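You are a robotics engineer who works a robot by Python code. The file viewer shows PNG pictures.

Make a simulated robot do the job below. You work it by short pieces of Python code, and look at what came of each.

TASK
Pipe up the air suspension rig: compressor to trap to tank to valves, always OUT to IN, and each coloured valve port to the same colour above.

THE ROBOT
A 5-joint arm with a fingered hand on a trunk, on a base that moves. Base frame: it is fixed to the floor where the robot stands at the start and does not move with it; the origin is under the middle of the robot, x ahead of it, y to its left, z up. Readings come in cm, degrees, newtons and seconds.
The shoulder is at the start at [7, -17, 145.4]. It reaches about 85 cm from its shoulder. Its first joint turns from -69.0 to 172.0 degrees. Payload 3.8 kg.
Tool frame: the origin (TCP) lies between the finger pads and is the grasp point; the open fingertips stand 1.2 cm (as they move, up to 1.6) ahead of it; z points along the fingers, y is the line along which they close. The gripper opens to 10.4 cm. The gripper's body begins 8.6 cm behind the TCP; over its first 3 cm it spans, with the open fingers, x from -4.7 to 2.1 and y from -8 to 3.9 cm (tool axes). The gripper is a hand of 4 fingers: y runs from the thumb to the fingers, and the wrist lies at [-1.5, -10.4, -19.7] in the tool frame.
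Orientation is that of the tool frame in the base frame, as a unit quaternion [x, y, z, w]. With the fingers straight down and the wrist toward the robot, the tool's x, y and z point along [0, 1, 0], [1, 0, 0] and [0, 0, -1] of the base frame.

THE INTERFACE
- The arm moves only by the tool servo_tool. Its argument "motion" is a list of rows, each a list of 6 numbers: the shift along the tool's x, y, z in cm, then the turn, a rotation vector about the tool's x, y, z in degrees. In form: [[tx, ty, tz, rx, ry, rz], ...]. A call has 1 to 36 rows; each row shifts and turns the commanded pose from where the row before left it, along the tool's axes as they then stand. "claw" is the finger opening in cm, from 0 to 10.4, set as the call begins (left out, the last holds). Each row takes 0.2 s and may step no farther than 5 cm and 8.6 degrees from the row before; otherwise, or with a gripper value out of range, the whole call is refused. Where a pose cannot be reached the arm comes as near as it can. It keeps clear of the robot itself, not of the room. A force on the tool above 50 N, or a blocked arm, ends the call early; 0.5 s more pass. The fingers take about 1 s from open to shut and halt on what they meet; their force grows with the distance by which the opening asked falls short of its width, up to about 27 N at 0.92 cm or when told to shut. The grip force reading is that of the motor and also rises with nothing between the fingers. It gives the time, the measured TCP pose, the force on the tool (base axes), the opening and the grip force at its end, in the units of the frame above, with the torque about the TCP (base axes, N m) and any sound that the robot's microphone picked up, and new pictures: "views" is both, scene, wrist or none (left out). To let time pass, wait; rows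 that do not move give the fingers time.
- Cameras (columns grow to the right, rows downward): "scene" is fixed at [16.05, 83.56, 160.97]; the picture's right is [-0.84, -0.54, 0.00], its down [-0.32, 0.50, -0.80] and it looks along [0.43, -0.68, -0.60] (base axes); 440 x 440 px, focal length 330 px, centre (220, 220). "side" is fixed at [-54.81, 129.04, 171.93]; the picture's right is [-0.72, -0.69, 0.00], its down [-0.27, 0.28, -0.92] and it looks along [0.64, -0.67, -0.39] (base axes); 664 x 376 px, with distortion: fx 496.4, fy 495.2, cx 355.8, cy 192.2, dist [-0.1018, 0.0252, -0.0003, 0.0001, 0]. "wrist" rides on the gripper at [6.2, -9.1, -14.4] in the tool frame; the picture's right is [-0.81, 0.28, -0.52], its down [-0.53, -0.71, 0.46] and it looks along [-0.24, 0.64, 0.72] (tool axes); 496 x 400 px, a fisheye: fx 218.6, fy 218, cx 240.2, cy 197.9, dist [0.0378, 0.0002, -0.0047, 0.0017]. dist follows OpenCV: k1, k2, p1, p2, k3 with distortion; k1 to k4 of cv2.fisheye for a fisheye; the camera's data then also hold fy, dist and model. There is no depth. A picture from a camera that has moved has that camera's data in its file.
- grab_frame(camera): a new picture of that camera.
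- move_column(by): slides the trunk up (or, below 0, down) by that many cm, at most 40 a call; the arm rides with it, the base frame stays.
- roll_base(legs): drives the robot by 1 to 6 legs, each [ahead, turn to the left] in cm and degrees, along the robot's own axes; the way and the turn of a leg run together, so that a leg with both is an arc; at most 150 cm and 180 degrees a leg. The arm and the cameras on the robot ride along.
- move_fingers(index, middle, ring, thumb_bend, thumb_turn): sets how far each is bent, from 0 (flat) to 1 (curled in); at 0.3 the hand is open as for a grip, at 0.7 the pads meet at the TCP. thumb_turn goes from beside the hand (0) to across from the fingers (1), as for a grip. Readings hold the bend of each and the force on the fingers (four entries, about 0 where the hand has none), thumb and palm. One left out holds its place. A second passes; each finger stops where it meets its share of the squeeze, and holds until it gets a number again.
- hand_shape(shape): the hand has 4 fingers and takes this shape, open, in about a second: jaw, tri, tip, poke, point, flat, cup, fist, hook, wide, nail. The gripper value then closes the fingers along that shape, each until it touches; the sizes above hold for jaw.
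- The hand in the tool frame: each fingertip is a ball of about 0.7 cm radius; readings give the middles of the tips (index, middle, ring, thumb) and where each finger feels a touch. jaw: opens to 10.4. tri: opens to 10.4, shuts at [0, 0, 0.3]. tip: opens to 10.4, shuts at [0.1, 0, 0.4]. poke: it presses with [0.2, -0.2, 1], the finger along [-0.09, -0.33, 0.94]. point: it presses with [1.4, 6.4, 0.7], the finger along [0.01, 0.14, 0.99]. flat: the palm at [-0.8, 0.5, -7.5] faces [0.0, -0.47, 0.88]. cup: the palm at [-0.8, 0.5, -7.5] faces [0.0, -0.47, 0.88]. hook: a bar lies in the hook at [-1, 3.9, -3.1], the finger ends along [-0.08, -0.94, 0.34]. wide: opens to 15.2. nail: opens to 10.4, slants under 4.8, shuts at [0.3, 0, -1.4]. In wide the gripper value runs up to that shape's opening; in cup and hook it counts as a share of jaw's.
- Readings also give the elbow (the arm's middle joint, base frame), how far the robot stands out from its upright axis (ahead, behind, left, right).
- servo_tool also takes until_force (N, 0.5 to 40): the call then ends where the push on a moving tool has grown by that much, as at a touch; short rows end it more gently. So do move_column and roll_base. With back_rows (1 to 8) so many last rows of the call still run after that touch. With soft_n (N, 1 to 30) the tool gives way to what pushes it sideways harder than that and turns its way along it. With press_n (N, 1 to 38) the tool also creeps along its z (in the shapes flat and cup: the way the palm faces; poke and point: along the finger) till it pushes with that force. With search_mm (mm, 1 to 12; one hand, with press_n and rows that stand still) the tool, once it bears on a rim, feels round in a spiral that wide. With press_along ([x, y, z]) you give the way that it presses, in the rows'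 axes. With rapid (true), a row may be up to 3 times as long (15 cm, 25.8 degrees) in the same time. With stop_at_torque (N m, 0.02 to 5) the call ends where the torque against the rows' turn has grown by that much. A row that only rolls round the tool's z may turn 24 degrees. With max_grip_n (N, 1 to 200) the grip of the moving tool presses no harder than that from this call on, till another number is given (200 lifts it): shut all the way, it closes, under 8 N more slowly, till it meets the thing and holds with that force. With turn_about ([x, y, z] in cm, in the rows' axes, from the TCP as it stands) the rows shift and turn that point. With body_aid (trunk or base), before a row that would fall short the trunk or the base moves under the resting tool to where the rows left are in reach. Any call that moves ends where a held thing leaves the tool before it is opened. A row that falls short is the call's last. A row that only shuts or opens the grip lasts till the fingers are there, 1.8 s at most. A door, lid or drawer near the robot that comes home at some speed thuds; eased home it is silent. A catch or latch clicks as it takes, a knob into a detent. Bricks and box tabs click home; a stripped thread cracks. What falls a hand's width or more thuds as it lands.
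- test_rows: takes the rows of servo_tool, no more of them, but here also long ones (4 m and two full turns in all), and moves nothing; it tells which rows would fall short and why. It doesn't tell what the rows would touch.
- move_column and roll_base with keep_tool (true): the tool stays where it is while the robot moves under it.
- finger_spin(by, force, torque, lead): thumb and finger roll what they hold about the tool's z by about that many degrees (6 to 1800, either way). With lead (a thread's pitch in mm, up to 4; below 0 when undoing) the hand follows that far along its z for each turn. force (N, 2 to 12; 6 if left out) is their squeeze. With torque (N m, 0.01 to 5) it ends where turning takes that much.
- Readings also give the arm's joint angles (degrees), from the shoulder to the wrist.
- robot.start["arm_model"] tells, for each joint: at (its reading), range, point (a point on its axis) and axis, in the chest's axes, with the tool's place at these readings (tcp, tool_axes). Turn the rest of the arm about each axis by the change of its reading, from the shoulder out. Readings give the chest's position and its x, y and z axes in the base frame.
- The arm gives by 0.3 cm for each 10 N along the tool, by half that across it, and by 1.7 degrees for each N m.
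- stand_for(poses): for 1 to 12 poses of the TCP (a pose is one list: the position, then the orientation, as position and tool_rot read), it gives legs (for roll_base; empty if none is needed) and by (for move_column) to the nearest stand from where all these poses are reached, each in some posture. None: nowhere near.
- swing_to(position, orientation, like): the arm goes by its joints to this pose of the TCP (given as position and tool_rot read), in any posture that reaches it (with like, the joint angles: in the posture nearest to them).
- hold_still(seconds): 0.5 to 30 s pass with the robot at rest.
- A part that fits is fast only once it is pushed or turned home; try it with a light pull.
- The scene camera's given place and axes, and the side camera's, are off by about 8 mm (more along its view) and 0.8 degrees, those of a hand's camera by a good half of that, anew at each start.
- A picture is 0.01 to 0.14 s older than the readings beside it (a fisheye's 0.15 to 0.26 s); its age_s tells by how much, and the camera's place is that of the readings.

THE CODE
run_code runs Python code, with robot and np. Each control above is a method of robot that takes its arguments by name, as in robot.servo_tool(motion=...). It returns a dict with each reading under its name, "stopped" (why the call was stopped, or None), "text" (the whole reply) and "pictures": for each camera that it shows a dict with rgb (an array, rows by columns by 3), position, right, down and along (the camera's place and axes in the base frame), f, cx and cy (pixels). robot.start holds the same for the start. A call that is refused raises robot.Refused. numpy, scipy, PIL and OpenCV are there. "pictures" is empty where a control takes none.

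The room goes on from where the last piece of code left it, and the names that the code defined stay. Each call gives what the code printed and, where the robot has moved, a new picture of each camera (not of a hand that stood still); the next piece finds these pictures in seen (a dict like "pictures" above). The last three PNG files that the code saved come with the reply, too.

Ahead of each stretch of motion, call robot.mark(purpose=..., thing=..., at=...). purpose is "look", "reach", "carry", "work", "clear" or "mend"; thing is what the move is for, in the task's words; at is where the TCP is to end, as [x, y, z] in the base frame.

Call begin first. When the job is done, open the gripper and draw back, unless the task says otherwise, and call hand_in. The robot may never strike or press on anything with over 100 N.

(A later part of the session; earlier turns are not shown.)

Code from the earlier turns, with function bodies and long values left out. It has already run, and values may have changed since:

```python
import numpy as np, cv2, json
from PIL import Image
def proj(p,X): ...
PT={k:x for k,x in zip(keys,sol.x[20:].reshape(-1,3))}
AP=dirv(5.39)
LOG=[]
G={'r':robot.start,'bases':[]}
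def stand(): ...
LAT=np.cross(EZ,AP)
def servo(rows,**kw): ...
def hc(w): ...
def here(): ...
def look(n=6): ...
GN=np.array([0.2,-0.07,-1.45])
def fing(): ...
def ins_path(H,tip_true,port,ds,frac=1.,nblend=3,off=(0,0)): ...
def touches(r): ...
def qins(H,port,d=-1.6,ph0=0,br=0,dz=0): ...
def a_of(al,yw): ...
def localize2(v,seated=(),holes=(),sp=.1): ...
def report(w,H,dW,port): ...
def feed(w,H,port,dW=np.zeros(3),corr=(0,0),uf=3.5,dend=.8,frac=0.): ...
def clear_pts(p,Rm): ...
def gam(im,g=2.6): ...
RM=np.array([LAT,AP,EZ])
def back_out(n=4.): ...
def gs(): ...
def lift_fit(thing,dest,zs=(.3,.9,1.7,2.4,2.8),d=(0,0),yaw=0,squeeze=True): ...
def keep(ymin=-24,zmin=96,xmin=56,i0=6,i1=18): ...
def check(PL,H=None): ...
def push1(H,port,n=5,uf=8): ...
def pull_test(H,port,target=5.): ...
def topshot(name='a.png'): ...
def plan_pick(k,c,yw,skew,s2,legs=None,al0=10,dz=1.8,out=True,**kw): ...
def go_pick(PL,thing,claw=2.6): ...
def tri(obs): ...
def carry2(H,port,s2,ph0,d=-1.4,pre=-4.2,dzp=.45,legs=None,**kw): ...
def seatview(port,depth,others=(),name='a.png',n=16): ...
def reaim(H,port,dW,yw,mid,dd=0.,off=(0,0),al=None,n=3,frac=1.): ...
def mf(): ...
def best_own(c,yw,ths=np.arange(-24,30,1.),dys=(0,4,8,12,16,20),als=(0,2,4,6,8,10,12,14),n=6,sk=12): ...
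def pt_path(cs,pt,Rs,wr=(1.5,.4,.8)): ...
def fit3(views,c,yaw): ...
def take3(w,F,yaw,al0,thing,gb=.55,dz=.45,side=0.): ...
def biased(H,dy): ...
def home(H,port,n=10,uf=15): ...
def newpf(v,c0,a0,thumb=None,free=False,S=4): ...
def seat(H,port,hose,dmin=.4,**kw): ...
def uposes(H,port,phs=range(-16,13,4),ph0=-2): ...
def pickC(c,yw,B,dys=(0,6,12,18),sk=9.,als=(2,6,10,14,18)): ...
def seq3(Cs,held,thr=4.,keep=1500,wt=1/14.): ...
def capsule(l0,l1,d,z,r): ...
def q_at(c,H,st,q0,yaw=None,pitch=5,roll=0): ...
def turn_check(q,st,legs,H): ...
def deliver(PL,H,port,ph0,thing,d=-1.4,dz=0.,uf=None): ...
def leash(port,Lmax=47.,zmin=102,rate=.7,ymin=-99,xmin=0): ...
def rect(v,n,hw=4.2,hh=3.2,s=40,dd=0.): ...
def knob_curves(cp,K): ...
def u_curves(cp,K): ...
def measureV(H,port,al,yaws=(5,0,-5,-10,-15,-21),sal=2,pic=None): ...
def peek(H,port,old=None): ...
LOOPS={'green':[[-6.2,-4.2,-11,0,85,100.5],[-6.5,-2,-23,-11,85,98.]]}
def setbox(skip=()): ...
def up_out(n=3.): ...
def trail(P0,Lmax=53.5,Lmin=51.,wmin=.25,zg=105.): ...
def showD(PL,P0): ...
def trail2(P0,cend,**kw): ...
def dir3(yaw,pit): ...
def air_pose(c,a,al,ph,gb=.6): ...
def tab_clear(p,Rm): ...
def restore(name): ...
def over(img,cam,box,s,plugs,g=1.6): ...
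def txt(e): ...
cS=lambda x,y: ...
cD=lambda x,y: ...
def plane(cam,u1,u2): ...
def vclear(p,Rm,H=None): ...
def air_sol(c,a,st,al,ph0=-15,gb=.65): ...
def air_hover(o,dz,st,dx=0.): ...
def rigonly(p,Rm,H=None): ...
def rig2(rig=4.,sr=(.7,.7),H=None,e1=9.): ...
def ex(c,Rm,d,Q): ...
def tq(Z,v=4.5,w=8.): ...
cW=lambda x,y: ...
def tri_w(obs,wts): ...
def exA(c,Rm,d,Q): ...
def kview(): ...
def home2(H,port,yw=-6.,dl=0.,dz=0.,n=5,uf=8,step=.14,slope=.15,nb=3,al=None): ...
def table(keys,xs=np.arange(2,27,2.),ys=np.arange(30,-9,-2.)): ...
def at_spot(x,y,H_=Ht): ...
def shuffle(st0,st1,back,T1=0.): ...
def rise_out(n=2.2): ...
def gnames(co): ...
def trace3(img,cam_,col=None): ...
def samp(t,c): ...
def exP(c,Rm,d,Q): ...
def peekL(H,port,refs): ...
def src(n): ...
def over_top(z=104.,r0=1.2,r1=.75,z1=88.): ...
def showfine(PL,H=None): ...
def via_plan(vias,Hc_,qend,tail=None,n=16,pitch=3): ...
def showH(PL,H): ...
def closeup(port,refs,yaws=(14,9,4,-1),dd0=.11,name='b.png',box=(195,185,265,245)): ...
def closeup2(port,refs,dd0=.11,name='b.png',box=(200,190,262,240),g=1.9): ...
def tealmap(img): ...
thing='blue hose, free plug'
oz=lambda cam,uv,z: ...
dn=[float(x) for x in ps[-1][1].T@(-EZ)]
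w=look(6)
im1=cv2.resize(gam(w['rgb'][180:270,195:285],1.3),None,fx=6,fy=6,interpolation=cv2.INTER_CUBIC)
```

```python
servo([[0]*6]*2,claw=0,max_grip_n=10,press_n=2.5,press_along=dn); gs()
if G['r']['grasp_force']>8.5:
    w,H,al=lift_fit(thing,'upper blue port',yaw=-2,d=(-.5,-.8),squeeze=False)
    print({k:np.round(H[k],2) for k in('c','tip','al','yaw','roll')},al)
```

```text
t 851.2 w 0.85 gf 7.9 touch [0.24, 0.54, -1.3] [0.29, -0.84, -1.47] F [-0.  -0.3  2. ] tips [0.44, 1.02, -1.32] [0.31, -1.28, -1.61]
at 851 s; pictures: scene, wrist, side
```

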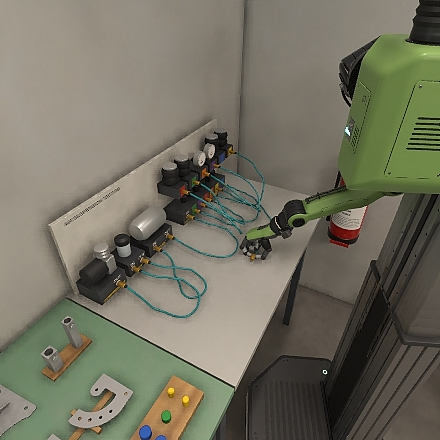

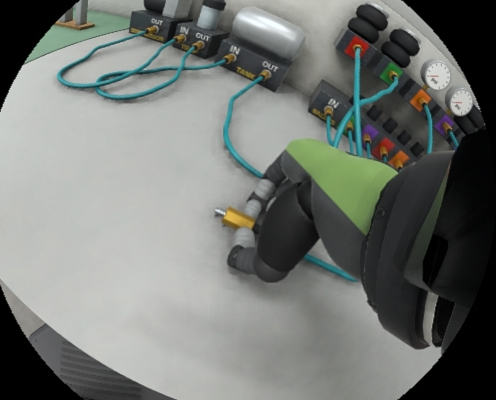

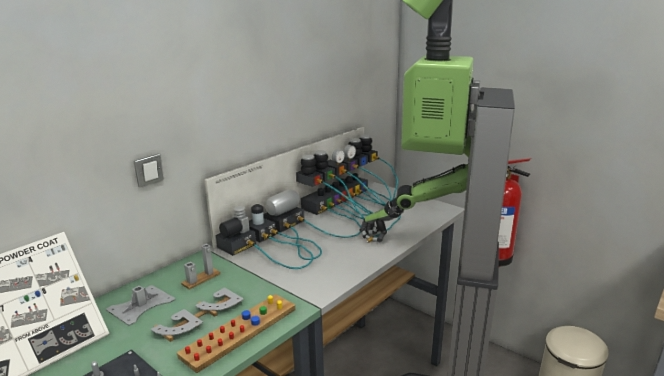

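```python
w,H,al=lift_fit(thing,'upper blue port',yaw=-2,d=(-.5,-.8),squeeze=False)
print({k:np.round(H[k],2) for k in('c','tip','al','yaw','roll')},al); fing()
```

```text
t 852.7 w 0.73 gf 12.2 touch [0.45, 0.53, -1.44] [0.3, -0.73, -1.66] F [ 0.2 -0.4  0. ] tips [0.4, 0.97, -1.47] [0.31, -1.28, -1.61]
photo al 9.9 yaw -1.4 roll 31 x [ 0.78  0.06 -0.04] sd [1.6 1.2] tip [ 3.15 -0.15 -1.01] noise 29 [(13, 326), (10, 72), (11, 72)]
al0 11.1 mid [ 0.31 -0.14 -1.47]
{'c': array([ 1.08, -0.1 , -1.37]), 'tip': array([ 3.15, -0.15, -1.01]), 'al': np.float64(9.92), 'yaw': np.float64(-1.39), 'roll': np.float64(30.55)} 11.086433738202897
ff [10.7, 0.0, 0.0, 0.0, 10.9, 0.0] tips [[0.4, 0.97, -1.47], [-0.8, -0.27, -5.84], [-2.53, -0.38, -6.6], [0.31, -1.28, -1.61]] bend [0.75, 1.0, 1.0, 0.5, 1.0]
at 853 s; pictures: scene, wrist, side, a.png
```

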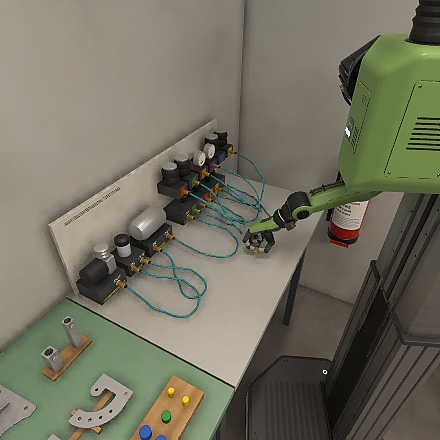

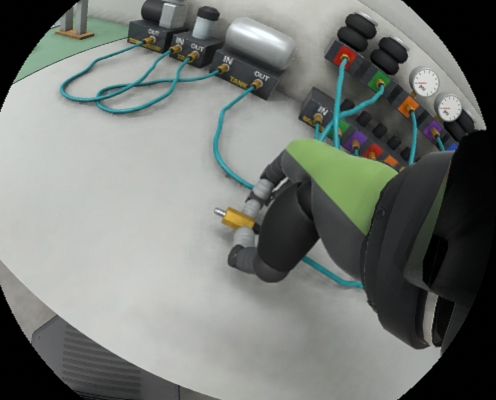

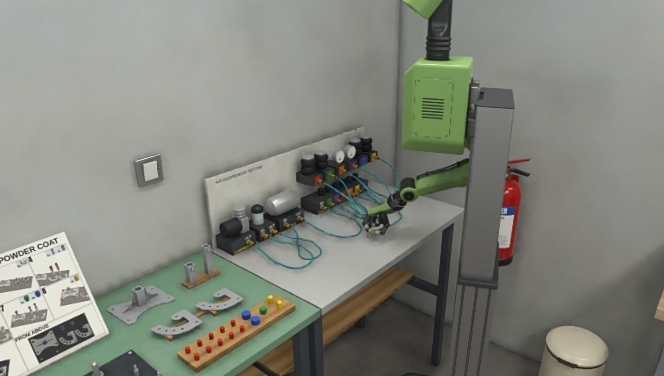

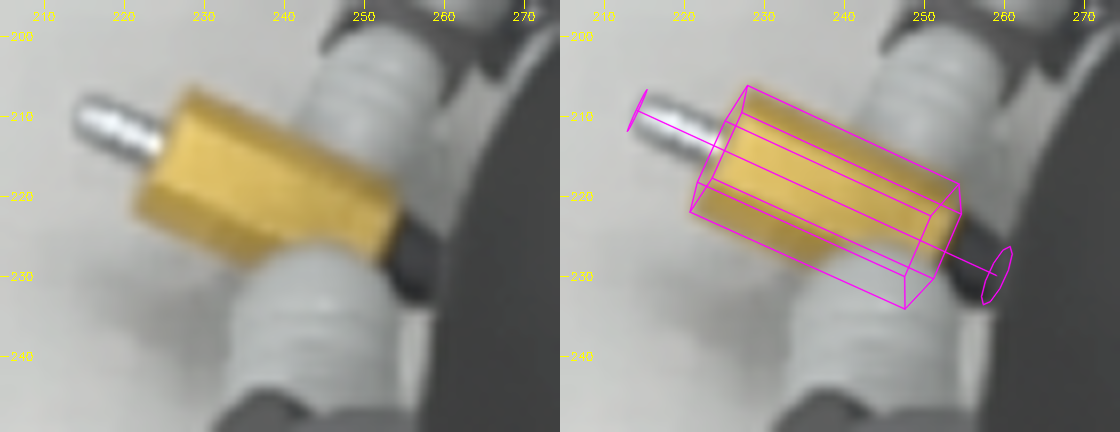

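```python
prev=None
for i,r in enumerate(LOG):
    g_=r.get('grasp_force'); w_=r.get('grip_width')
    if g_ is None: continue
    key=(round(g_/3.),round(w_*3) if g_<3 else 0)
    if key!=prev:
        t_=touches(r)
        print(i,r['time_s'],'w',w_,'gf',g_,r.get('shape'),'z',round(r['position'][2],1),'Fz',r['force'][2],t_[0],t_[3])
    prev=key
```

```text
9 nail z 86.4 Fz -0.6 [0.17, 0.38, -0.94] [0.17, -0.9, -0.86]
54 125.6 w 2.8 gf 0.1 nail z 87.1 Fz 0.0 None None
61 141.5 w 1.02 gf 5.2 nail z 85.1 Fz 2.3 [0.16, 0.63, -1.0] [0.22, -0.91, -0.87]
62 143.0 w 0.01 gf 0.0 nail z 88.0 Fz 0.3 None None
63 144.0 w 0.01 gf 4.8 nail z 89.8 Fz -0.5 None None
64 145.7 w 2.79 gf 0.0 nail z 86.1 Fz -0.5 None None
67 149.6 w 0.95 gf 5.3 nail z 84.7 Fz 3.2 [0.27, 0.59, -1.02] [0.41, -0.99, -1.17]
68 151.2 w 0.82 gf 3.0 nail z 87.2 Fz -0.2 [0.32, 0.62, -0.88] [0.29, -0.81, -1.0]
72 158.3 w 0.91 gf 2.6 nail z 86.7 Fz -0.4 [0.16, 0.58, -0.83] [0.43, -0.86, -1.07]
73 163.8 w 1.01 gf 4.3 fingers z 86.7 Fz -0.7 [-0.02, 0.62, -0.95] [0.48, -0.81, -1.16]
77 175.7 w 1.01 gf 4.5 fingers z 86.7 Fz -0.8 [-0.01, 0.57, -0.9] [0.45, -0.9, -1.19]
79 180.3 w 0.96 gf 3.1 fingers z 86.7 Fz -0.5 [0.03, 0.5, -0.96] [0.68, -1.0, -0.64]
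80 182.0 w 0.93 gf 8.3 fingers z 85.5 Fz 10.9 [0.07, 0.51, -0.91] [0.48, -0.9, -0.89]
81 184.0 w 3.18 gf 0.1 nail z 88.7 Fz -1.0 None None
82 186.1 w 2.79 gf 0.1 nail z 88.2 Fz 0.0 None None
85 193.3 w 2.87 gf 0.0 nail z 85.0 Fz -0.4 None None
92 207.5 w 0.85 gf 10.1 nail z 84.2 Fz 2.7 [0.36, 0.69, -1.3] [0.11, -0.74, -1.47]
93 209.0 w 0.6 gf 26.7 nail z 87.0 Fz -0.6 [0.45, 0.46, -1.42] [0.16, -0.81, -1.61]
106 238.8 w 2.92 gf 0.1 nail z 86.5 Fz 0.3 None None
113 248.4 w 0.7 gf 4.6 nail z 84.3 Fz 1.6 [0.41, 0.61, -1.42] [0.2, -0.78, -1.38]
114 250.0 w 0.57 gf 12.4 nail z 87.1 Fz 0.5 [0.55, 0.46, -1.44] [0.25, -0.8, -1.34]
130 274.5 w 0.38 gf 13.6 nail z 86.1 Fz -1.2 [0.32, 0.51, -1.34] [0.27, -0.73, -1.51]
131 278.5 w 0.27 gf 20.4 nail z 86.0 Fz -0.8 [0.6, 0.44, -1.31] [0.47, -0.67, -1.42]
133 281.4 w 0.27 gf 27.1 nail z 86.0 Fz -1.2 [0.37, 0.55, -1.39] [0.15, -0.66, -1.42]
136 288.4 w 2.88 gf 0.1 nail z 86.7 Fz -0.2 None None
143 305.1 w 2.83 gf 0.0 nail z 84.3 Fz 2.5 None [-0.2, -2.43, -0.77]
144 306.4 w 1.02 gf 10.1 nail z 84.3 Fz 0.7 [0.39, 0.6, -1.42] [0.23, -0.89, -1.3]
145 307.9 w 0.49 gf 11.4 nail z 87.2 Fz -1.0 [0.47, 0.55, -1.15] [0.41, -0.82, -1.16]
151 324.2 w 0.39 gf 16.1 nail z 86.8 Fz -0.9 [0.23, 0.4, -0.83] [0.35, -0.81, -0.86]
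152 326.2 w 0.4 gf 27.8 nail z 86.7 Fz 0.5 [0.25, 0.29, -0.79] [0.18, -0.88, -0.91]
156 336.0 w 2.43 gf 0.1 nail z 87.0 Fz 0.5 None None
163 354.9 w 0.82 gf 9.3 nail z 84.7 Fz 2.3 [0.34, 0.53, -0.95] [0.05, -0.86, -1.02]
165 358.8 w 1.81 gf 0.0 nail z 84.4 Fz 3.2 None None
167 360.5 w 0.86 gf 8.6 nail z 84.6 Fz 2.7 [0.27, 0.53, -1.06] [0.06, -0.87, -1.14]
168 361.6 w 0.88 gf 2.1 nail z 84.5 Fz 7.4 [0.25, 0.57, -1.16] [0.18, -0.81, -1.33]
169 362.5 w 0.79 gf 10.1 nail z 84.6 Fz 3.0 [0.13, 0.62, -1.05] [0.16, -0.74, -1.1]
170 364.4 w 0.54 gf 24.4 nail z 87.1 Fz -0.5 [0.18, 0.48, -0.9] [0.19, -0.75, -0.92]
171 367.6 w 0.5 gf 26.8 nail z 102.9 Fz 0.4 [0.18, 0.43, -0.9] [0.13, -0.73, -0.91]
179 387.0 w 2.34 gf 0.1 nail z 87.3 Fz 0.0 None None
180 389.4 w 2.6 gf 0.0 nail z 90.2 Fz -0.8 None None
186 401.3 w 0.92 gf 9.9 nail z 84.4 Fz 2.5 [0.4, 0.54, -1.34] [0.18, -0.87, -1.27]
187 403.4 w 0.56 gf 11.7 nail z 87.1 Fz -1.0 [0.51, 0.36, -0.98] [0.49, -0.89, -1.05]
188 406.1 w 0.47 gf 26.6 nail z 97.9 Fz -0.2 [0.39, 0.32, -0.91] [0.35, -0.76, -0.99]
189 408.9 w 0.51 gf 12.1 nail z 97.8 Fz -0.4 [0.18, 0.54, -0.9] [0.33, -0.79, -1.05]
194 419.6 w 0.45 gf 27.0 nail z 86.9 Fz -0.4 [0.15, 0.41, -0.9] [0.1, -0.8, -0.96]
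200 430.7 w 2.31 gf 0.0 nail z 87.0 Fz 0.7 None None
208 448.7 w 0.81 gf 5.1 nail z 84.8 Fz 4.3 [0.44, 0.56, -1.06] [0.19, -0.92, -1.3]
209 450.3 w 0.47 gf 11.8 nail z 87.5 Fz -0.1 [0.74, 0.44, -0.83] [0.63, -0.89, -0.91]
214 462.6 w 0.3 gf 26.7 nail z 86.8 Fz -1.2 [0.06, 0.52, -0.8] [0.3, -0.8, -0.81]
218 471.7 w 2.29 gf 0.1 nail z 86.8 Fz -0.2 None None
224 480.5 w 1.23 gf 9.1 nail z 84.3 Fz 1.2 [0.31, 0.61, -1.17] [0.35, -0.92, -1.27]
225 482.1 w 0.73 gf 26.8 nail z 87.0 Fz 0.2 [0.2, 0.63, -1.25] [0.3, -0.64, -1.4]
235 502.2 w 2.13 gf 0.0 nail z 86.7 Fz -0.2 None None
236 506.3 w 2.22 gf 0.0 nail z 90.2 Fz 0.5 None None
242 521.7 w 0.9 gf 9.8 nail z 84.2 Fz 3.7 [0.28, 0.75, -1.37] [0.2, -0.66, -1.51]
243 523.2 w 0.69 gf 27.2 nail z 86.9 Fz -0.9 [0.4, 0.61, -1.54] [0.22, -0.69, -1.48]
254 550.1 w 2.18 gf 0.1 nail z 86.2 Fz 0.0 None None
261 562.4 w 0.98 gf 7.5 nail z 84.3 Fz 1.9 [0.32, 0.73, -1.19] [0.11, -1.02, -1.11]
262 564.0 w 0.71 gf 26.5 nail z 87.0 Fz 0.2 [0.37, 0.5, -1.45] [0.27, -0.81, -1.61]
270 583.8 w 2.36 gf 0.1 nail z 99.5 Fz 1.1 None None
276 595.0 w 0.81 gf 9.7 nail z 84.2 Fz 4.7 [0.25, 0.61, -1.36] [0.16, -0.76, -1.52]
277 596.6 w 0.57 gf 12.2 nail z 86.9 Fz -0.7 [0.48, 0.5, -1.44] [0.16, -0.8, -1.38]
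285 615.7 w 0.61 gf 27.0 nail z 86.2 Fz -1.0 [0.44, 0.53, -1.45] [0.27, -0.8, -1.45]
290 625.3 w 1.29 gf 0.1 nail z 86.1 Fz -0.1 None [0.56, -0.79, -1.37]
292 627.1 w 0.91 gf 26.9 nail z 85.9 Fz -0.6 [0.39, 0.72, -1.47] [0.34, -0.58, -1.62]
295 634.1 w 2.21 gf 0.0 nail z 86.2 Fz 0.9 None None
298 644.9 w 2.71 gf 0.2 nail z 82.1 Fz 0.7 None None
299 646.2 w 2.12 gf 0.1 nail z 80.0 Fz -0.1 None None
300 647.7 w 0.73 gf 9.9 nail z 80.0 Fz -0.5 [0.22, 0.5, -1.39] [0.2, -0.74, -1.48]
301 648.3 w 0.68 gf 26.9 nail z 80.0 Fz -0.2 [0.38, 0.52, -1.46] [0.27, -0.83, -1.49]
310 671.9 w 1.42 gf 0.0 nail z 86.1 Fz 1.3 None [0.19, -0.81, -1.48]
311 673.6 w 0.69 gf 27.3 nail z 86.1 Fz 0.1 [0.45, 0.59, -1.37] [0.32, -0.71, -1.54]
315 682.9 w 2.24 gf 0.0 nail z 86.8 Fz -0.1 None None
321 693.9 w 0.95 gf 4.4 nail z 84.1 Fz 0.0 [0.35, 0.61, -1.34] [0.33, -0.78, -1.7]
322 695.5 w 0.72 gf 12.1 nail z 87.0 Fz -1.0 [0.44, 0.49, -1.26] [0.28, -0.76, -1.55]
324 704.1 w 0.61 gf 21.8 nail z 98.5 Fz -0.6 [0.31, 0.52, -1.33] [0.31, -0.85, -1.47]
325 706.3 w 0.61 gf 26.8 nail z 98.5 Fz -0.2 [0.38, 0.6, -1.44] [0.35, -0.71, -1.57]
328 712.8 w 2.34 gf 0.1 nail z 99.4 Fz 0.6 None None
333 730.6 w 1.94 gf 0.0 nail z 86.1 Fz 0.2 None None
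336 733.3 w 1.12 gf 9.9 nail z 84.3 Fz -0.1 [0.43, 0.55, -1.4] [0.21, -0.82, -1.54]
337 734.9 w 0.75 gf 11.6 nail z 86.9 Fz -0.1 [0.4, 0.56, -1.37] [0.3, -0.67, -1.61]
340 745.3 w 0.7 gf 27.0 nail z 98.4 Fz 0.3 [0.38, 0.63, -1.39] [0.42, -0.7, -1.59]
344 753.7 w 2.43 gf 0.0 nail z 99.3 Fz 0.5 None None
350 763.6 w 1.13 gf 5.2 nail z 84.2 Fz 0.5 [0.36, 0.5, -1.61] [0.16, -0.85, -1.51]
351 765.1 w 0.68 gf 12.3 nail z 87.0 Fz -0.5 [0.43, 0.52, -1.4] [0.19, -0.8, -1.52]
356 777.7 w 0.65 gf 27.4 nail z 98.4 Fz -0.8 [0.48, 0.46, -1.38] [0.32, -0.81, -1.49]
361 788.9 w 2.4 gf 0.0 nail z 99.2 Fz -0.5 None None
365 797.3 w 1.03 gf 10.1 nail z 84.2 Fz 0.7 [0.35, 0.71, -1.45] [0.31, -0.69, -1.75]
366 798.9 w 0.61 gf 26.6 nail z 87.0 Fz -0.3 [0.34, 0.61, -1.35] [0.29, -0.7, -1.57]
372 813.0 w 0.47 gf 24.9 nail z 98.3 Fz -0.3 [0.34, 0.38, -1.44] [0.37, -0.79, -1.49]
373 815.0 w 0.48 gf 26.5 nail z 98.4 Fz -0.7 [0.42, 0.48, -1.33] [0.22, -0.73, -1.55]
377 824.1 w 2.23 gf 0.1 nail z 99.2 Fz 0.8 None None
380 832.7 w 1.09 gf 9.8 nail z 84.3 Fz 1.6 [0.38, 0.64, -1.35] [0.13, -0.96, -1.36]
381 834.3 w 0.57 gf 12.0 nail z 86.2 Fz -0.6 [0.22, 0.44, -0.88] [0.11, -0.81, -1.21]
383 837.9 w 1.92 gf 0.1 nail z 84.2 Fz 2.5 [0.08, 1.54, -0.7] [-0.21, -1.99, -0.86]
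384 838.8 w 1.14 gf 9.9 nail z 84.2 Fz 1.2 [0.29, 0.68, -1.36] [0.23, -0.84, -1.57]
385 839.7 w 0.81 gf 24.2 nail z 84.2 Fz 2.2 [0.28, 0.64, -1.31] [0.35, -0.71, -1.62]
386 841.3 w 0.64 gf 12.7 nail z 86.9 Fz -1.0 [0.49, 0.62, -1.29] [0.34, -0.7, -1.65]
388 842.5 w 0.68 gf 4.6 nail z 86.9 Fz -1.5 [0.4, 0.56, -1.27] [0.26, -0.78, -1.53]
389 843.2 w 0.83 gf 11.9 nail z 86.9 Fz -0.5 [0.48, 0.56, -1.43] [0.29, -0.7, -1.51]
391 845.5 w 1.06 gf 0.1 nail z 84.5 Fz 0.0 [0.36, 0.63, -1.29] [0.33, -0.75, -1.59]
393 847.5 w 0.89 gf 5.0 nail z 84.3 Fz 2.6 [0.32, 0.62, -1.34] [0.31, -0.77, -1.59]
394 848.4 w 0.81 gf 12.6 nail z 84.3 Fz 2.1 [0.42, 0.66, -1.29] [0.28, -0.73, -1.6]
395 849.5 w 1.72 gf 0.0 nail z 84.3 Fz 1.2 [0.16, 1.55, -0.68] [-0.2, -1.79, -0.86]
396 851.2 w 0.85 gf 7.9 nail z 84.2 Fz 2.3 [0.24, 0.54, -1.3] [0.29, -0.84, -1.47]
397 852.7 w 0.73 gf 12.2 nail z 86.9 Fz -0.1 [0.45, 0.53, -1.44] [0.3, -0.73, -1.66]
at 853 s; pictures: none, as the robot has not moved
```

```python
port='Ublue'; ph0=-4; Hc_=biased(H,1.5)
setbox(skip=['nine'])
st=stand(); qpre=qins(Hc_,port,-4.2,ph0,dz=.45)(st)
vias=[((50,2,90.2),88),((49.5,-6,93.3),68),((51.5,-14.5,98.3),45),((57,-21,102.8),25),((66,-23.6,104),13),((73,-23.3,102),7)]
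tail=[qins(Hc_,port,-4.2+2.8*u,ph0,dz=.45*(1-u)**1.5)(st) for u in(.55,1)]
PL=via_plan(vias,Hc_,qpre,tail,n=19); showH(PL,Hc_); tq(PL['B'])
```

```text
roll -10.6
roll -9.1
roll -7.9
[[ 51.6   7.8  88.5   5.6 -30.8   1.6   8.   25.5   2.8  98.2   1.3   0.7 -38.1  16.3 108.  -31.5  38.5]
 [ 50.7   4.9  89.3   2.8 -31.9   1.6   4.   26.3   3.5  93.6   2.1  -2.7 -41.5  21.3 110.6 -34.1  48.2]
 [ 50.    2.1  90.2   0.1 -32.8   2.    4.   27.2   4.3  88.6   2.6  -5.8 -45.1  26.7 112.8 -36.4  58.6]
 [ 49.6  -0.7  91.1  -2.7 -33.5   2.7   4.   27.9   5.3  83.1   2.8  -8.7 -48.8  32.9 114.7 -38.2  70.3]
 [ 49.4  -3.4  92.1  -5.4 -33.9   3.1   4.   28.4   6.2  76.7   2.5 -11.5 -52.3  39.3 116.3 -40.6  82.9]
 [ 49.5  -5.8  93.2  -7.8 -34.1   3.5   4.   28.6   7.3  68.6   1.2 -13.6 -55.3  45.1 118.2 -44.9  96. ]
 [ 49.7  -8.1  94.3 -10.1 -34.    3.9   4.   28.9   8.4  58.4  -1.3 -14.  -57.4  49.7 120.5 -52.3 109.1]
 [ 50.2 -10.4  95.7 -12.5 -33.7   4.3   4.   29.3   9.8  47.   -3.9 -11.4 -58.5  53.2 122.9 -61.7 121.5]
 [ 50.9 -13.   97.3 -15.1 -33.2   4.7   4.   29.7  11.5  35.9  -5.3  -6.3 -58.9  55.9 124.8 -71.8 132.5]
 [ 52.1 -15.7  99.1 -17.9 -32.4   4.4  18.   28.7  13.3  26.5  -4.9   0.3 -58.4  58.4 125.5 -81.  141.2]
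 [ 53.7 -18.2 100.8 -20.5 -30.9   3.1  18.   26.5  14.7  19.7  -3.2   7.1 -57.1  60.6 124.8 -88.3 147. ]
 [ 56.  -20.4 102.3 -22.9 -28.8   2.9  18.   24.4  15.9  15.5  -1.   13.1 -54.3  62.2 122.6 -93.5 149.5]
 [ 59.  -22.  103.5 -24.7 -26.    2.7   2.   22.9  16.7  13.1   0.7  17.6 -49.7  62.7 118.9 -96.4 148.2]
 [ 62.3 -23.  104.  -26.1 -22.8   2.7   2.   19.7  17.2  11.7   1.6  20.1 -43.5  62.1 114.  -96.9 143.9]
 [ 65.7 -23.6 104.  -26.9 -19.5   2.7   2.   16.4  17.2  10.7   2.2  20.5 -36.4  60.3 108.4 -95.4 138.4]
 [ 68.8 -23.6 103.4 -27.2 -16.3   2.1   2.   13.2  16.6   9.7   2.8  18.7 -29.   57.5 102.3 -92.5 132.9]
 [ 72.  -23.3 102.3 -27.2 -13.2   0.3   2.   10.   15.7   8.6   3.3  16.  -20.9  54.2  95.2 -89.1 127.2]
 [ 75.1 -23.3 101.3 -27.5 -10.1  -0.    2.    6.8  14.8   6.8   2.4  13.5 -11.9  50.8  86.5 -86.6 120.6]
 [ 78.  -23.  100.4 -27.4  -7.2  -0.8   0.    4.   14.    5.    0.   10.7  -2.1  47.6  76.6 -84.8 113.2]
 [ 79.5 -22.9 100.1 -27.4  -5.7  -1.    0.    2.4  13.8   5.    0.    9.1   1.9  46.6  72.1 -82.6 110.7]
 [ 80.7 -22.8  99.9 -27.4  -4.4  -1.    0.    1.2  13.7   5.    0.    7.9   5.1  45.9  68.4 -80.8 108.7]]
21 every row is in reach
fingertips at the last pose, as now bent (base frame): [[81.1, -23.7, 100.0], [79.0, -22.1, 104.0], [77.2, -22.0, 104.4], [80.8, -21.4, 99.9]]
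at 853 s; pictures: scene, wrist, side
```

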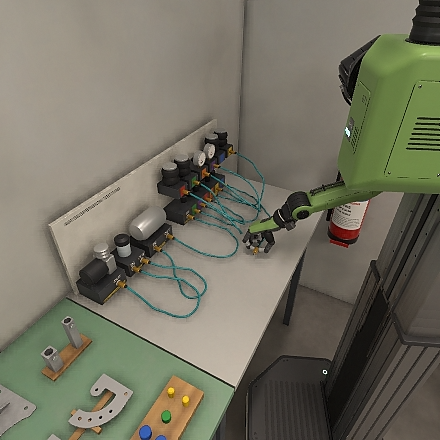

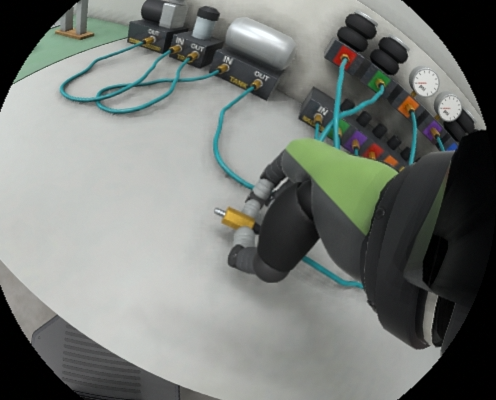

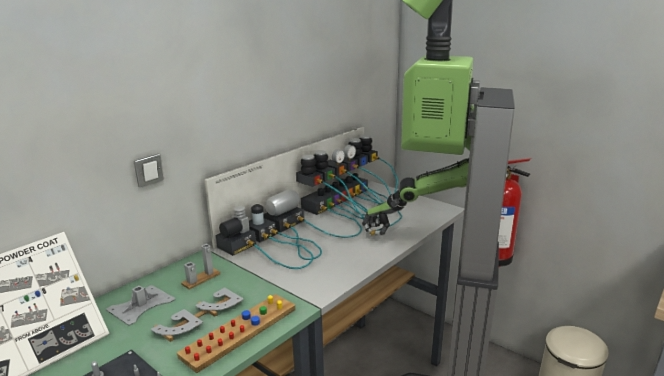

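```python
deliver(PL,Hc_,port,ph0,thing)
```

```text
roll -7.9
roll -7.9
rows 29 clear [2.69 2.76] every row is in reach
t 858.8 stop None p [ 80.72 -22.96  98.41] F [-0.5, 0.3, -0.6] T [0.0, 0.01, -0.01] w 0.68 gf 12.0 q [  4.9  45.9  68.8 -80.9 108.9] st [ 17.13  15.91  28.54 146.18] fkerr [-0.09 -0.03 -0.11] [ 0.1  -0.03  0.  ]
   > mean force: [-0.03, -0.01, -0.36]
   > touch: [[0.56, 0.49, -1.42], -, -, [0.27, -0.78, -1.51]]
   > joints allow a turn about the tool's z of: [50.0, -10.0]
ff [10.7, 0.0, 0.0, 0.0, 10.9, 0.0] tips [[0.65, 0.87, -1.39], [-0.79, -0.16, -6.03], [-2.49, -0.29, -6.59], [0.31, -1.28, -1.61]] bend [0.75, 1.0, 1.0, 0.5, 1.0]
t 858.8 w 0.68 gf 12.0 touch [0.56, 0.49, -1.42] [0.27, -0.78, -1.51] F [-0.  -0.  -0.4] tips [0.65, 0.87, -1.39] [0.31, -1.28, -1.61]
at 859 s; pictures: scene, wrist, side
```

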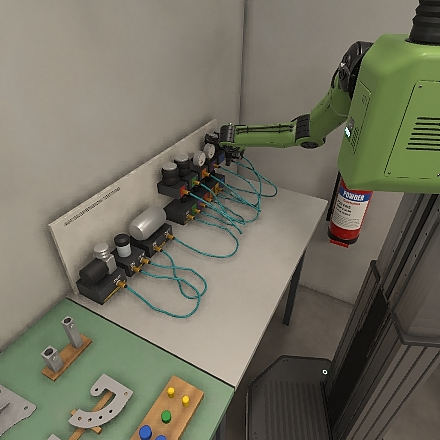

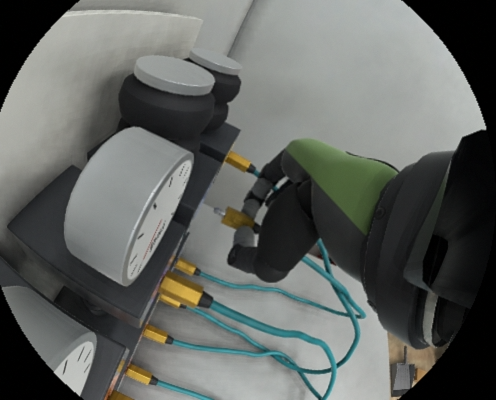

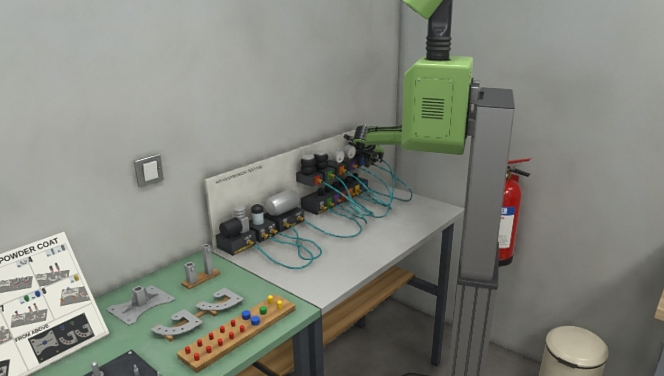

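```python
H0=H
w,H,dW=measureV(H,port,al,yaws=(8,3,-2,-7,-12),sal=1.5,pic='b.png')
d2=localize2(w,['Upurple','Uyellow','Vblue','Vorange','Vred'],sp=.3); report(w,H,d2,port)
print({k:np.round(H[k],2) for k in('c','tip','al','yaw','roll')})
cam=hc(w); v_=cam['position']-PT[port]; print(np.round(RM@v_/np.linalg.norm(v_),2),proj(cam,PT[port]))
Image.fromarray(cv2.resize(gam(w['rgb'][140:260,160:280],2.2),None,fx=8,fy=8,interpolation=cv2.INTER_CUBIC).astype(np.uint8)).save('c.png')
```

```text
knob fit [ 0.22  0.25 -0.05] sd [0.09 0.02 0.1 ] rms 0.59 n 49
photo al 9.8 yaw 0.1 roll 31 x [ 0.72  0.02 -0.08] sd [1.3 1.3] tip [ 3.19 -0.16 -1.06] noise 22 [(10, 43)]
tip rel [ 0.34 -1.11  0.03] axis left/up [0.2 0.3] F [-0.  -0.  -0.4]
hand shift [ 0.08 -0.    0.14] sd [0.03 0.3  0.06] [('Upurple', [0.94, -0.0, -0.33], [0.16, 14.23, -1.19], 720), ('Uyellow', [0.55, -0.0, -0.83], [-0.01, 45.28, -1.67], 20), ('Vblue', [0.9, -0.0, -0.43], [0.1, 17.2, -0.6], 29), ('Vorange', [0.99, -0.0, -0.12], [-0.24, -14.83, 0.64], 22), ('Vred', [1.0, -0.0, 0.07], [-0.14, -9.29, -0.89], 37)]
tip rel [ 0.2  -1.36  0.23] axis left/up [0.2 0.3] F [-0.  -0.  -0.4]
{'c': array([ 1.12, -0.16, -1.42]), 'tip': array([ 3.19, -0.16, -1.06]), 'al': np.float64(9.77), 'yaw': np.float64(0.07), 'roll': np.float64(31.38)}
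[ 0.68 -0.05  0.73] [198.8  200.87]
at 859 s; pictures: b.png, a.png, c.png
```

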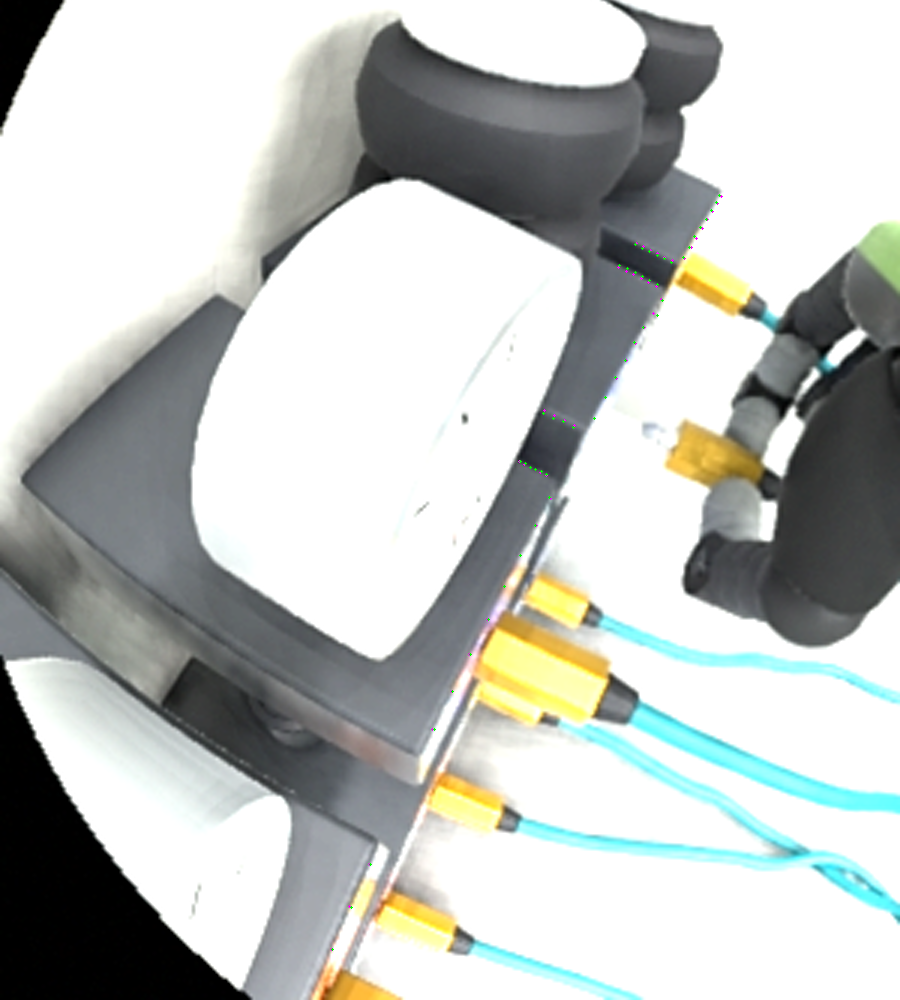

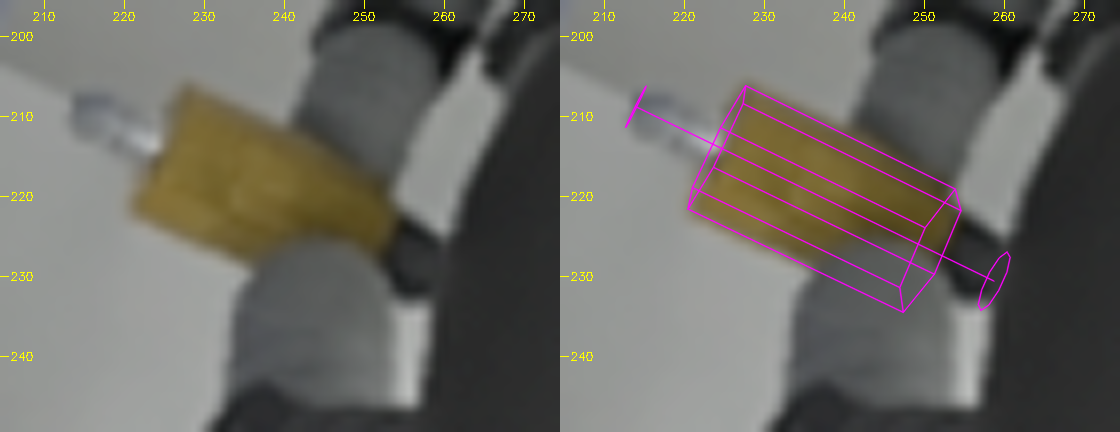

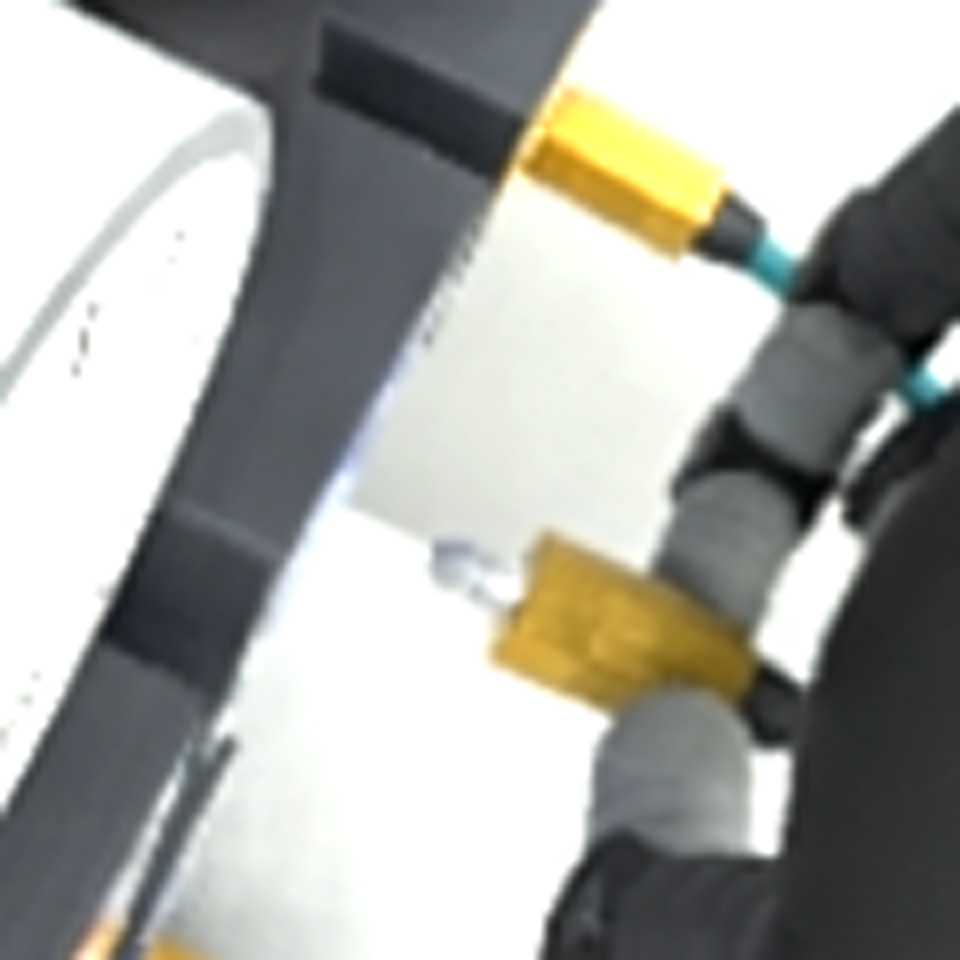

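```python
w=look(20); cam=hc(w)
def seatover(w,n,d,roll,box,s):
    cam=hc(w); a_=cv2.resize(gam(w['rgb'][box[1]:box[3],box[0]:box[2]],1.2),None,fx=s,fy=s,interpolation=cv2.INTER_CUBIC).astype(np.uint8)
    v=cam['position']-PT[n]; e=np.cross(AP,v); e/=np.linalg.norm(e); e*=np.sign(e@LAT)
    for k in(-.7,-.6,0,.6,.7):
        ax=np.array([PT[n]-d+k*e-t*AP for t in np.linspace(0,2.4 if k else 4.5,6)]); uv=(proj(cam,ax)-box[:2]+.5)*s-.5; cv2.polylines(a_,[np.round(uv).astype(np.int32)],False,(255,0,255) if k==0 else (0,0,255),1)
    print(n,np.round(RM@e,2),'px/0.1cm',np.round(np.linalg.norm(proj(cam,PT[n]+.1*e-2.5*AP)-proj(cam,PT[n]-2.5*AP))*s,1)); return a_
d0=np.array([0,.25,0])@RM
Image.fromarray(seatover(w,'Upurple',d0,0,(152,265,232,325),12)).save('a.png')
Image.fromarray(seatover(w,'Uyellow',d0,0,(218,142,266,182),20)).save('b.png')
print(src('seated_off'))
```

```text
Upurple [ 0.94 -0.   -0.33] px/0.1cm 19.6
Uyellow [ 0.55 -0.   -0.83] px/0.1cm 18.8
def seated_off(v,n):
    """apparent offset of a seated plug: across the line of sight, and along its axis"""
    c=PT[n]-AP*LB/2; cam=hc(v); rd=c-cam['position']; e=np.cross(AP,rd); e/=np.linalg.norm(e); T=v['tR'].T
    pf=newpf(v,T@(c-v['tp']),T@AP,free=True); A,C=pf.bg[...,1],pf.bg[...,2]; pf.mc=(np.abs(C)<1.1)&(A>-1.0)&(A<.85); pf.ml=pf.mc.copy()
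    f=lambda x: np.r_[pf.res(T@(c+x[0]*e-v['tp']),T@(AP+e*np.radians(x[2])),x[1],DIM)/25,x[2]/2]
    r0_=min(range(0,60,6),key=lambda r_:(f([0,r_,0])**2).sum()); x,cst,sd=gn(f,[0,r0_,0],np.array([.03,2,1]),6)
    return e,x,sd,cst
at 859 s; pictures: a.png, b.png
```

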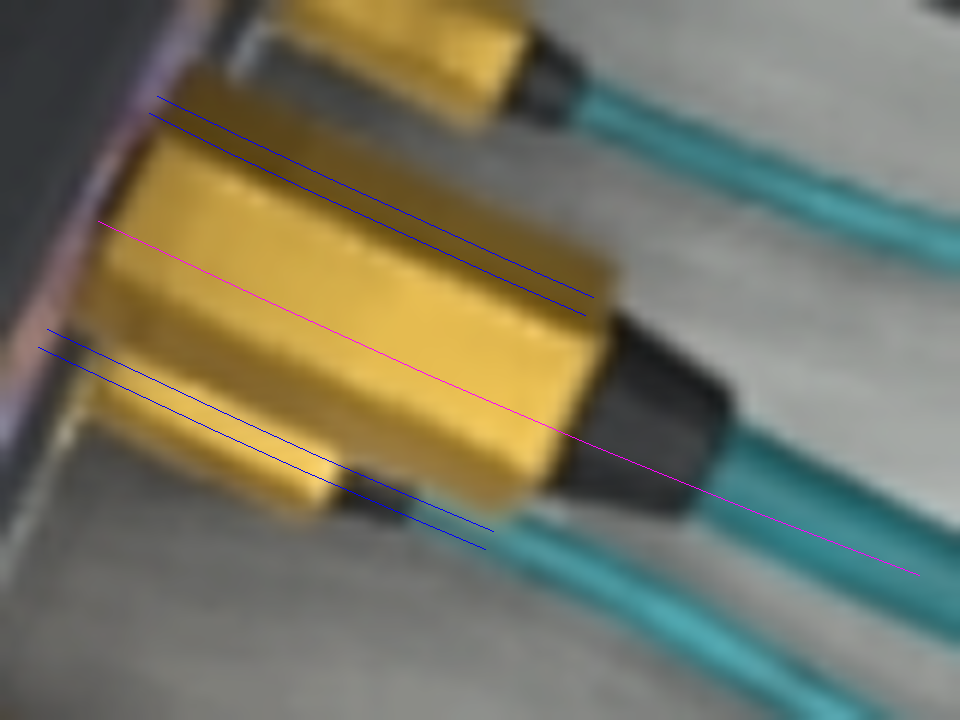

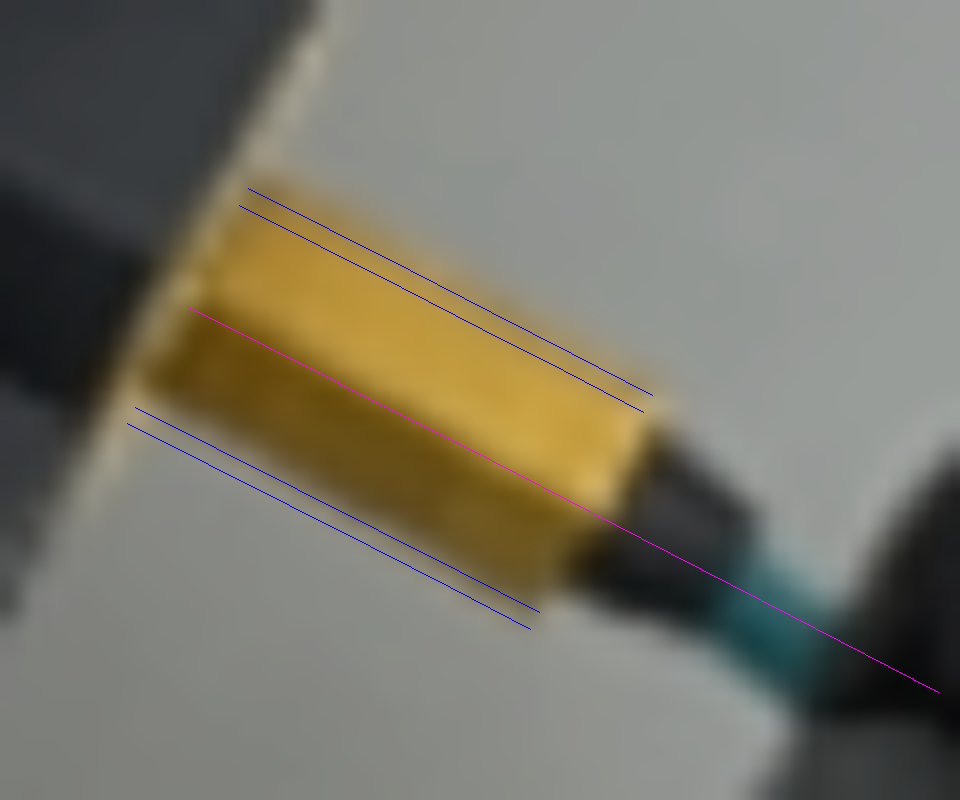

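```python
dW=np.array([.23,.25,0.])@RM; report(w,H,dW,port)
setbox(skip=list(LOOPS))
Ha=dict(H,a=a_of(H['al'],-1.5))
tt=w['tp']+w['tR']@H['tip']+dW
ps=ins_path(Ha,tt,port,[-.8,-.55,-.3,0,.5,1.1],frac=1.,off=(.02,.04),nblend=3)
for x in ps[-3:]: print(clear_pts(*x))
feed(w,Ha,port,dW,uf=4,frac=1.,dend=.85,corr=(.02,.04))
w,dd=closeup2(port,['Uyellow','Vorange','Vred'],dd0=.25)
```

```text
tip rel [ 0.35 -1.11  0.08] axis left/up [0.2 0.3] F [-0.  -0.  -0.4]
rig 2.48 (pt 2) table 13.76 (pt 2)
rig 1.98 (pt 2) table 13.79 (pt 2)
rig 1.38 (pt 2) table 13.82 (pt 2)
clear [ 1.66 13.72]
t 862.3 None | tip [0.11 0.49 0.11] F lat/in/up [ 1.1 -1.5  0.1] gf 14.4 w 0.61 [] [0.31, 0.52, -1.38] [0.33, -0.82, -1.69]
['a touch in row 11; it went on from row 12'] 11
hand shift [-0.06  0.   -0.01] sd [0.05 0.25 0.07] [('Uyellow', [0.58, -0.0, -0.82], [0.05, 37.48, -2.11], 8), ('Vorange', [1.0, 0.0, -0.09], [0.01, 35.45, 4.86], 180)]
tip rel [-0.2   0.47  0.1 ] axis left/up [-1.4 -0.1] F [ 1.1 -1.5  0.1]
at 862 s; pictures: scene, wrist, side, b.png, a.png
```

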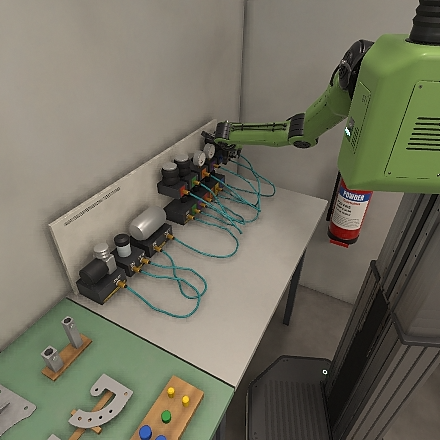

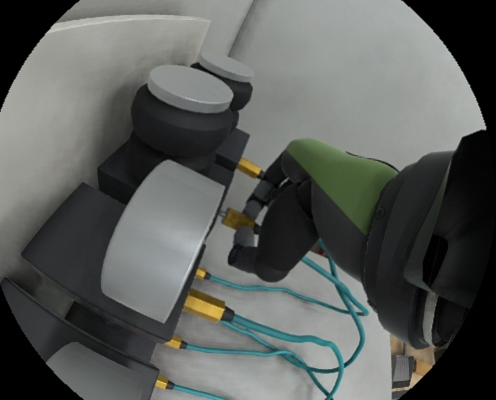

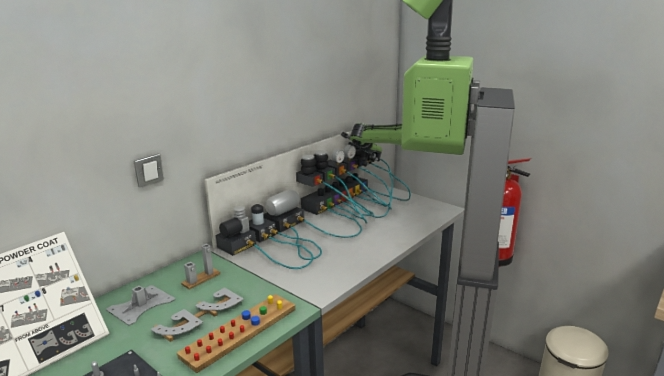

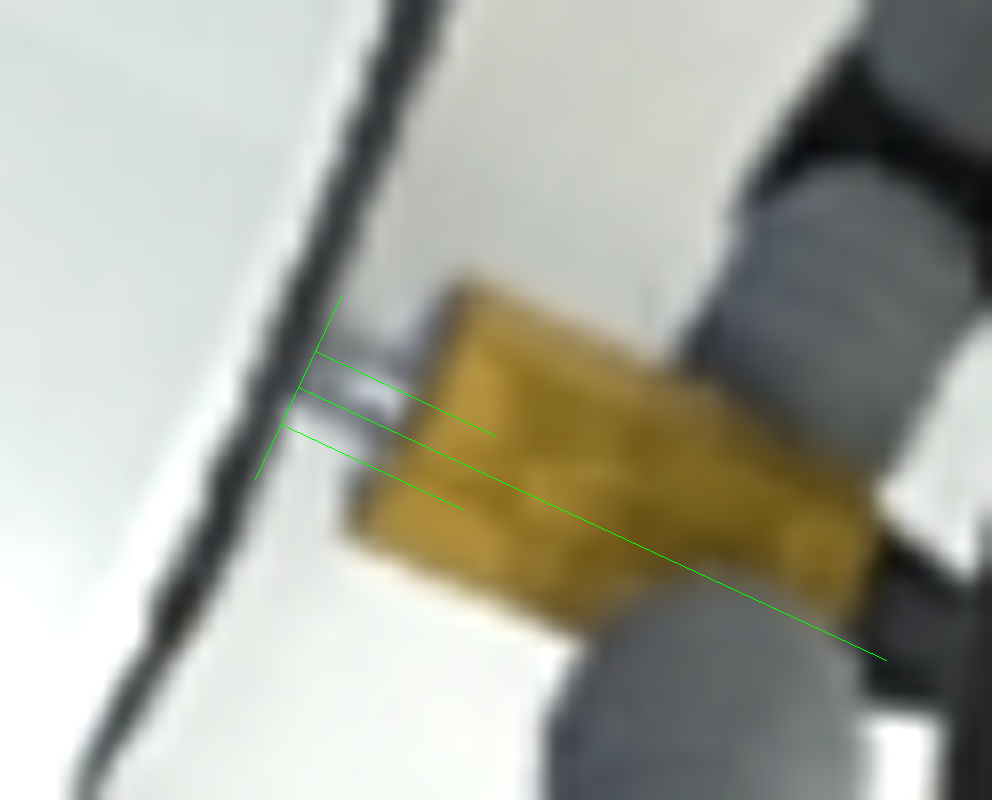

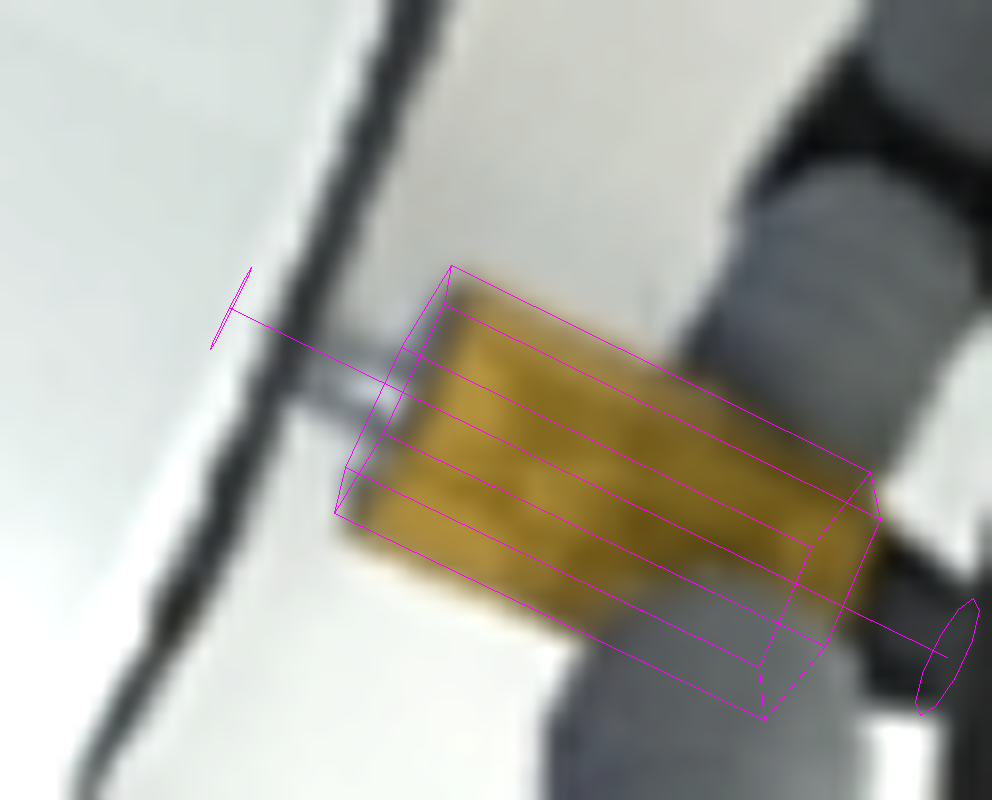

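```python
ok=home2(H,port,yw=-6,dl=.06,dz=0,n=10,uf=11,step=.125,slope=.08)
print(ok, G['r']['stopped'])
```

```text
in-hand yaw of the axis -1.3 -> -6.0 rig 0.68 (pt 2) table 14.08 (pt 2)
t 865.2 stopped in row 12: the force on the tool changed by as much as was asked; the commanded pose now lies on the row's line, as far along as the tool got | tip [-0.07  1.1  -0.09] F lat/in/up [ 1.1 -4.6  1.6] gf 27.2 w 0.67 ['heard: snap'] [0.36, 0.51, -1.4] [0.27, -0.81, -1.57]
[0.01, -0.12, 0.02] ["stopped in row 12: the force on the tool changed by as much as was asked; the commanded pose now lies on the row's line, as far along as the tool got"]
True stopped in row 12: the force on the tool changed by as much as was asked; the commanded pose now lies on the row's line, as far along as the tool got
at 865 s; pictures: scene, wrist, side
```

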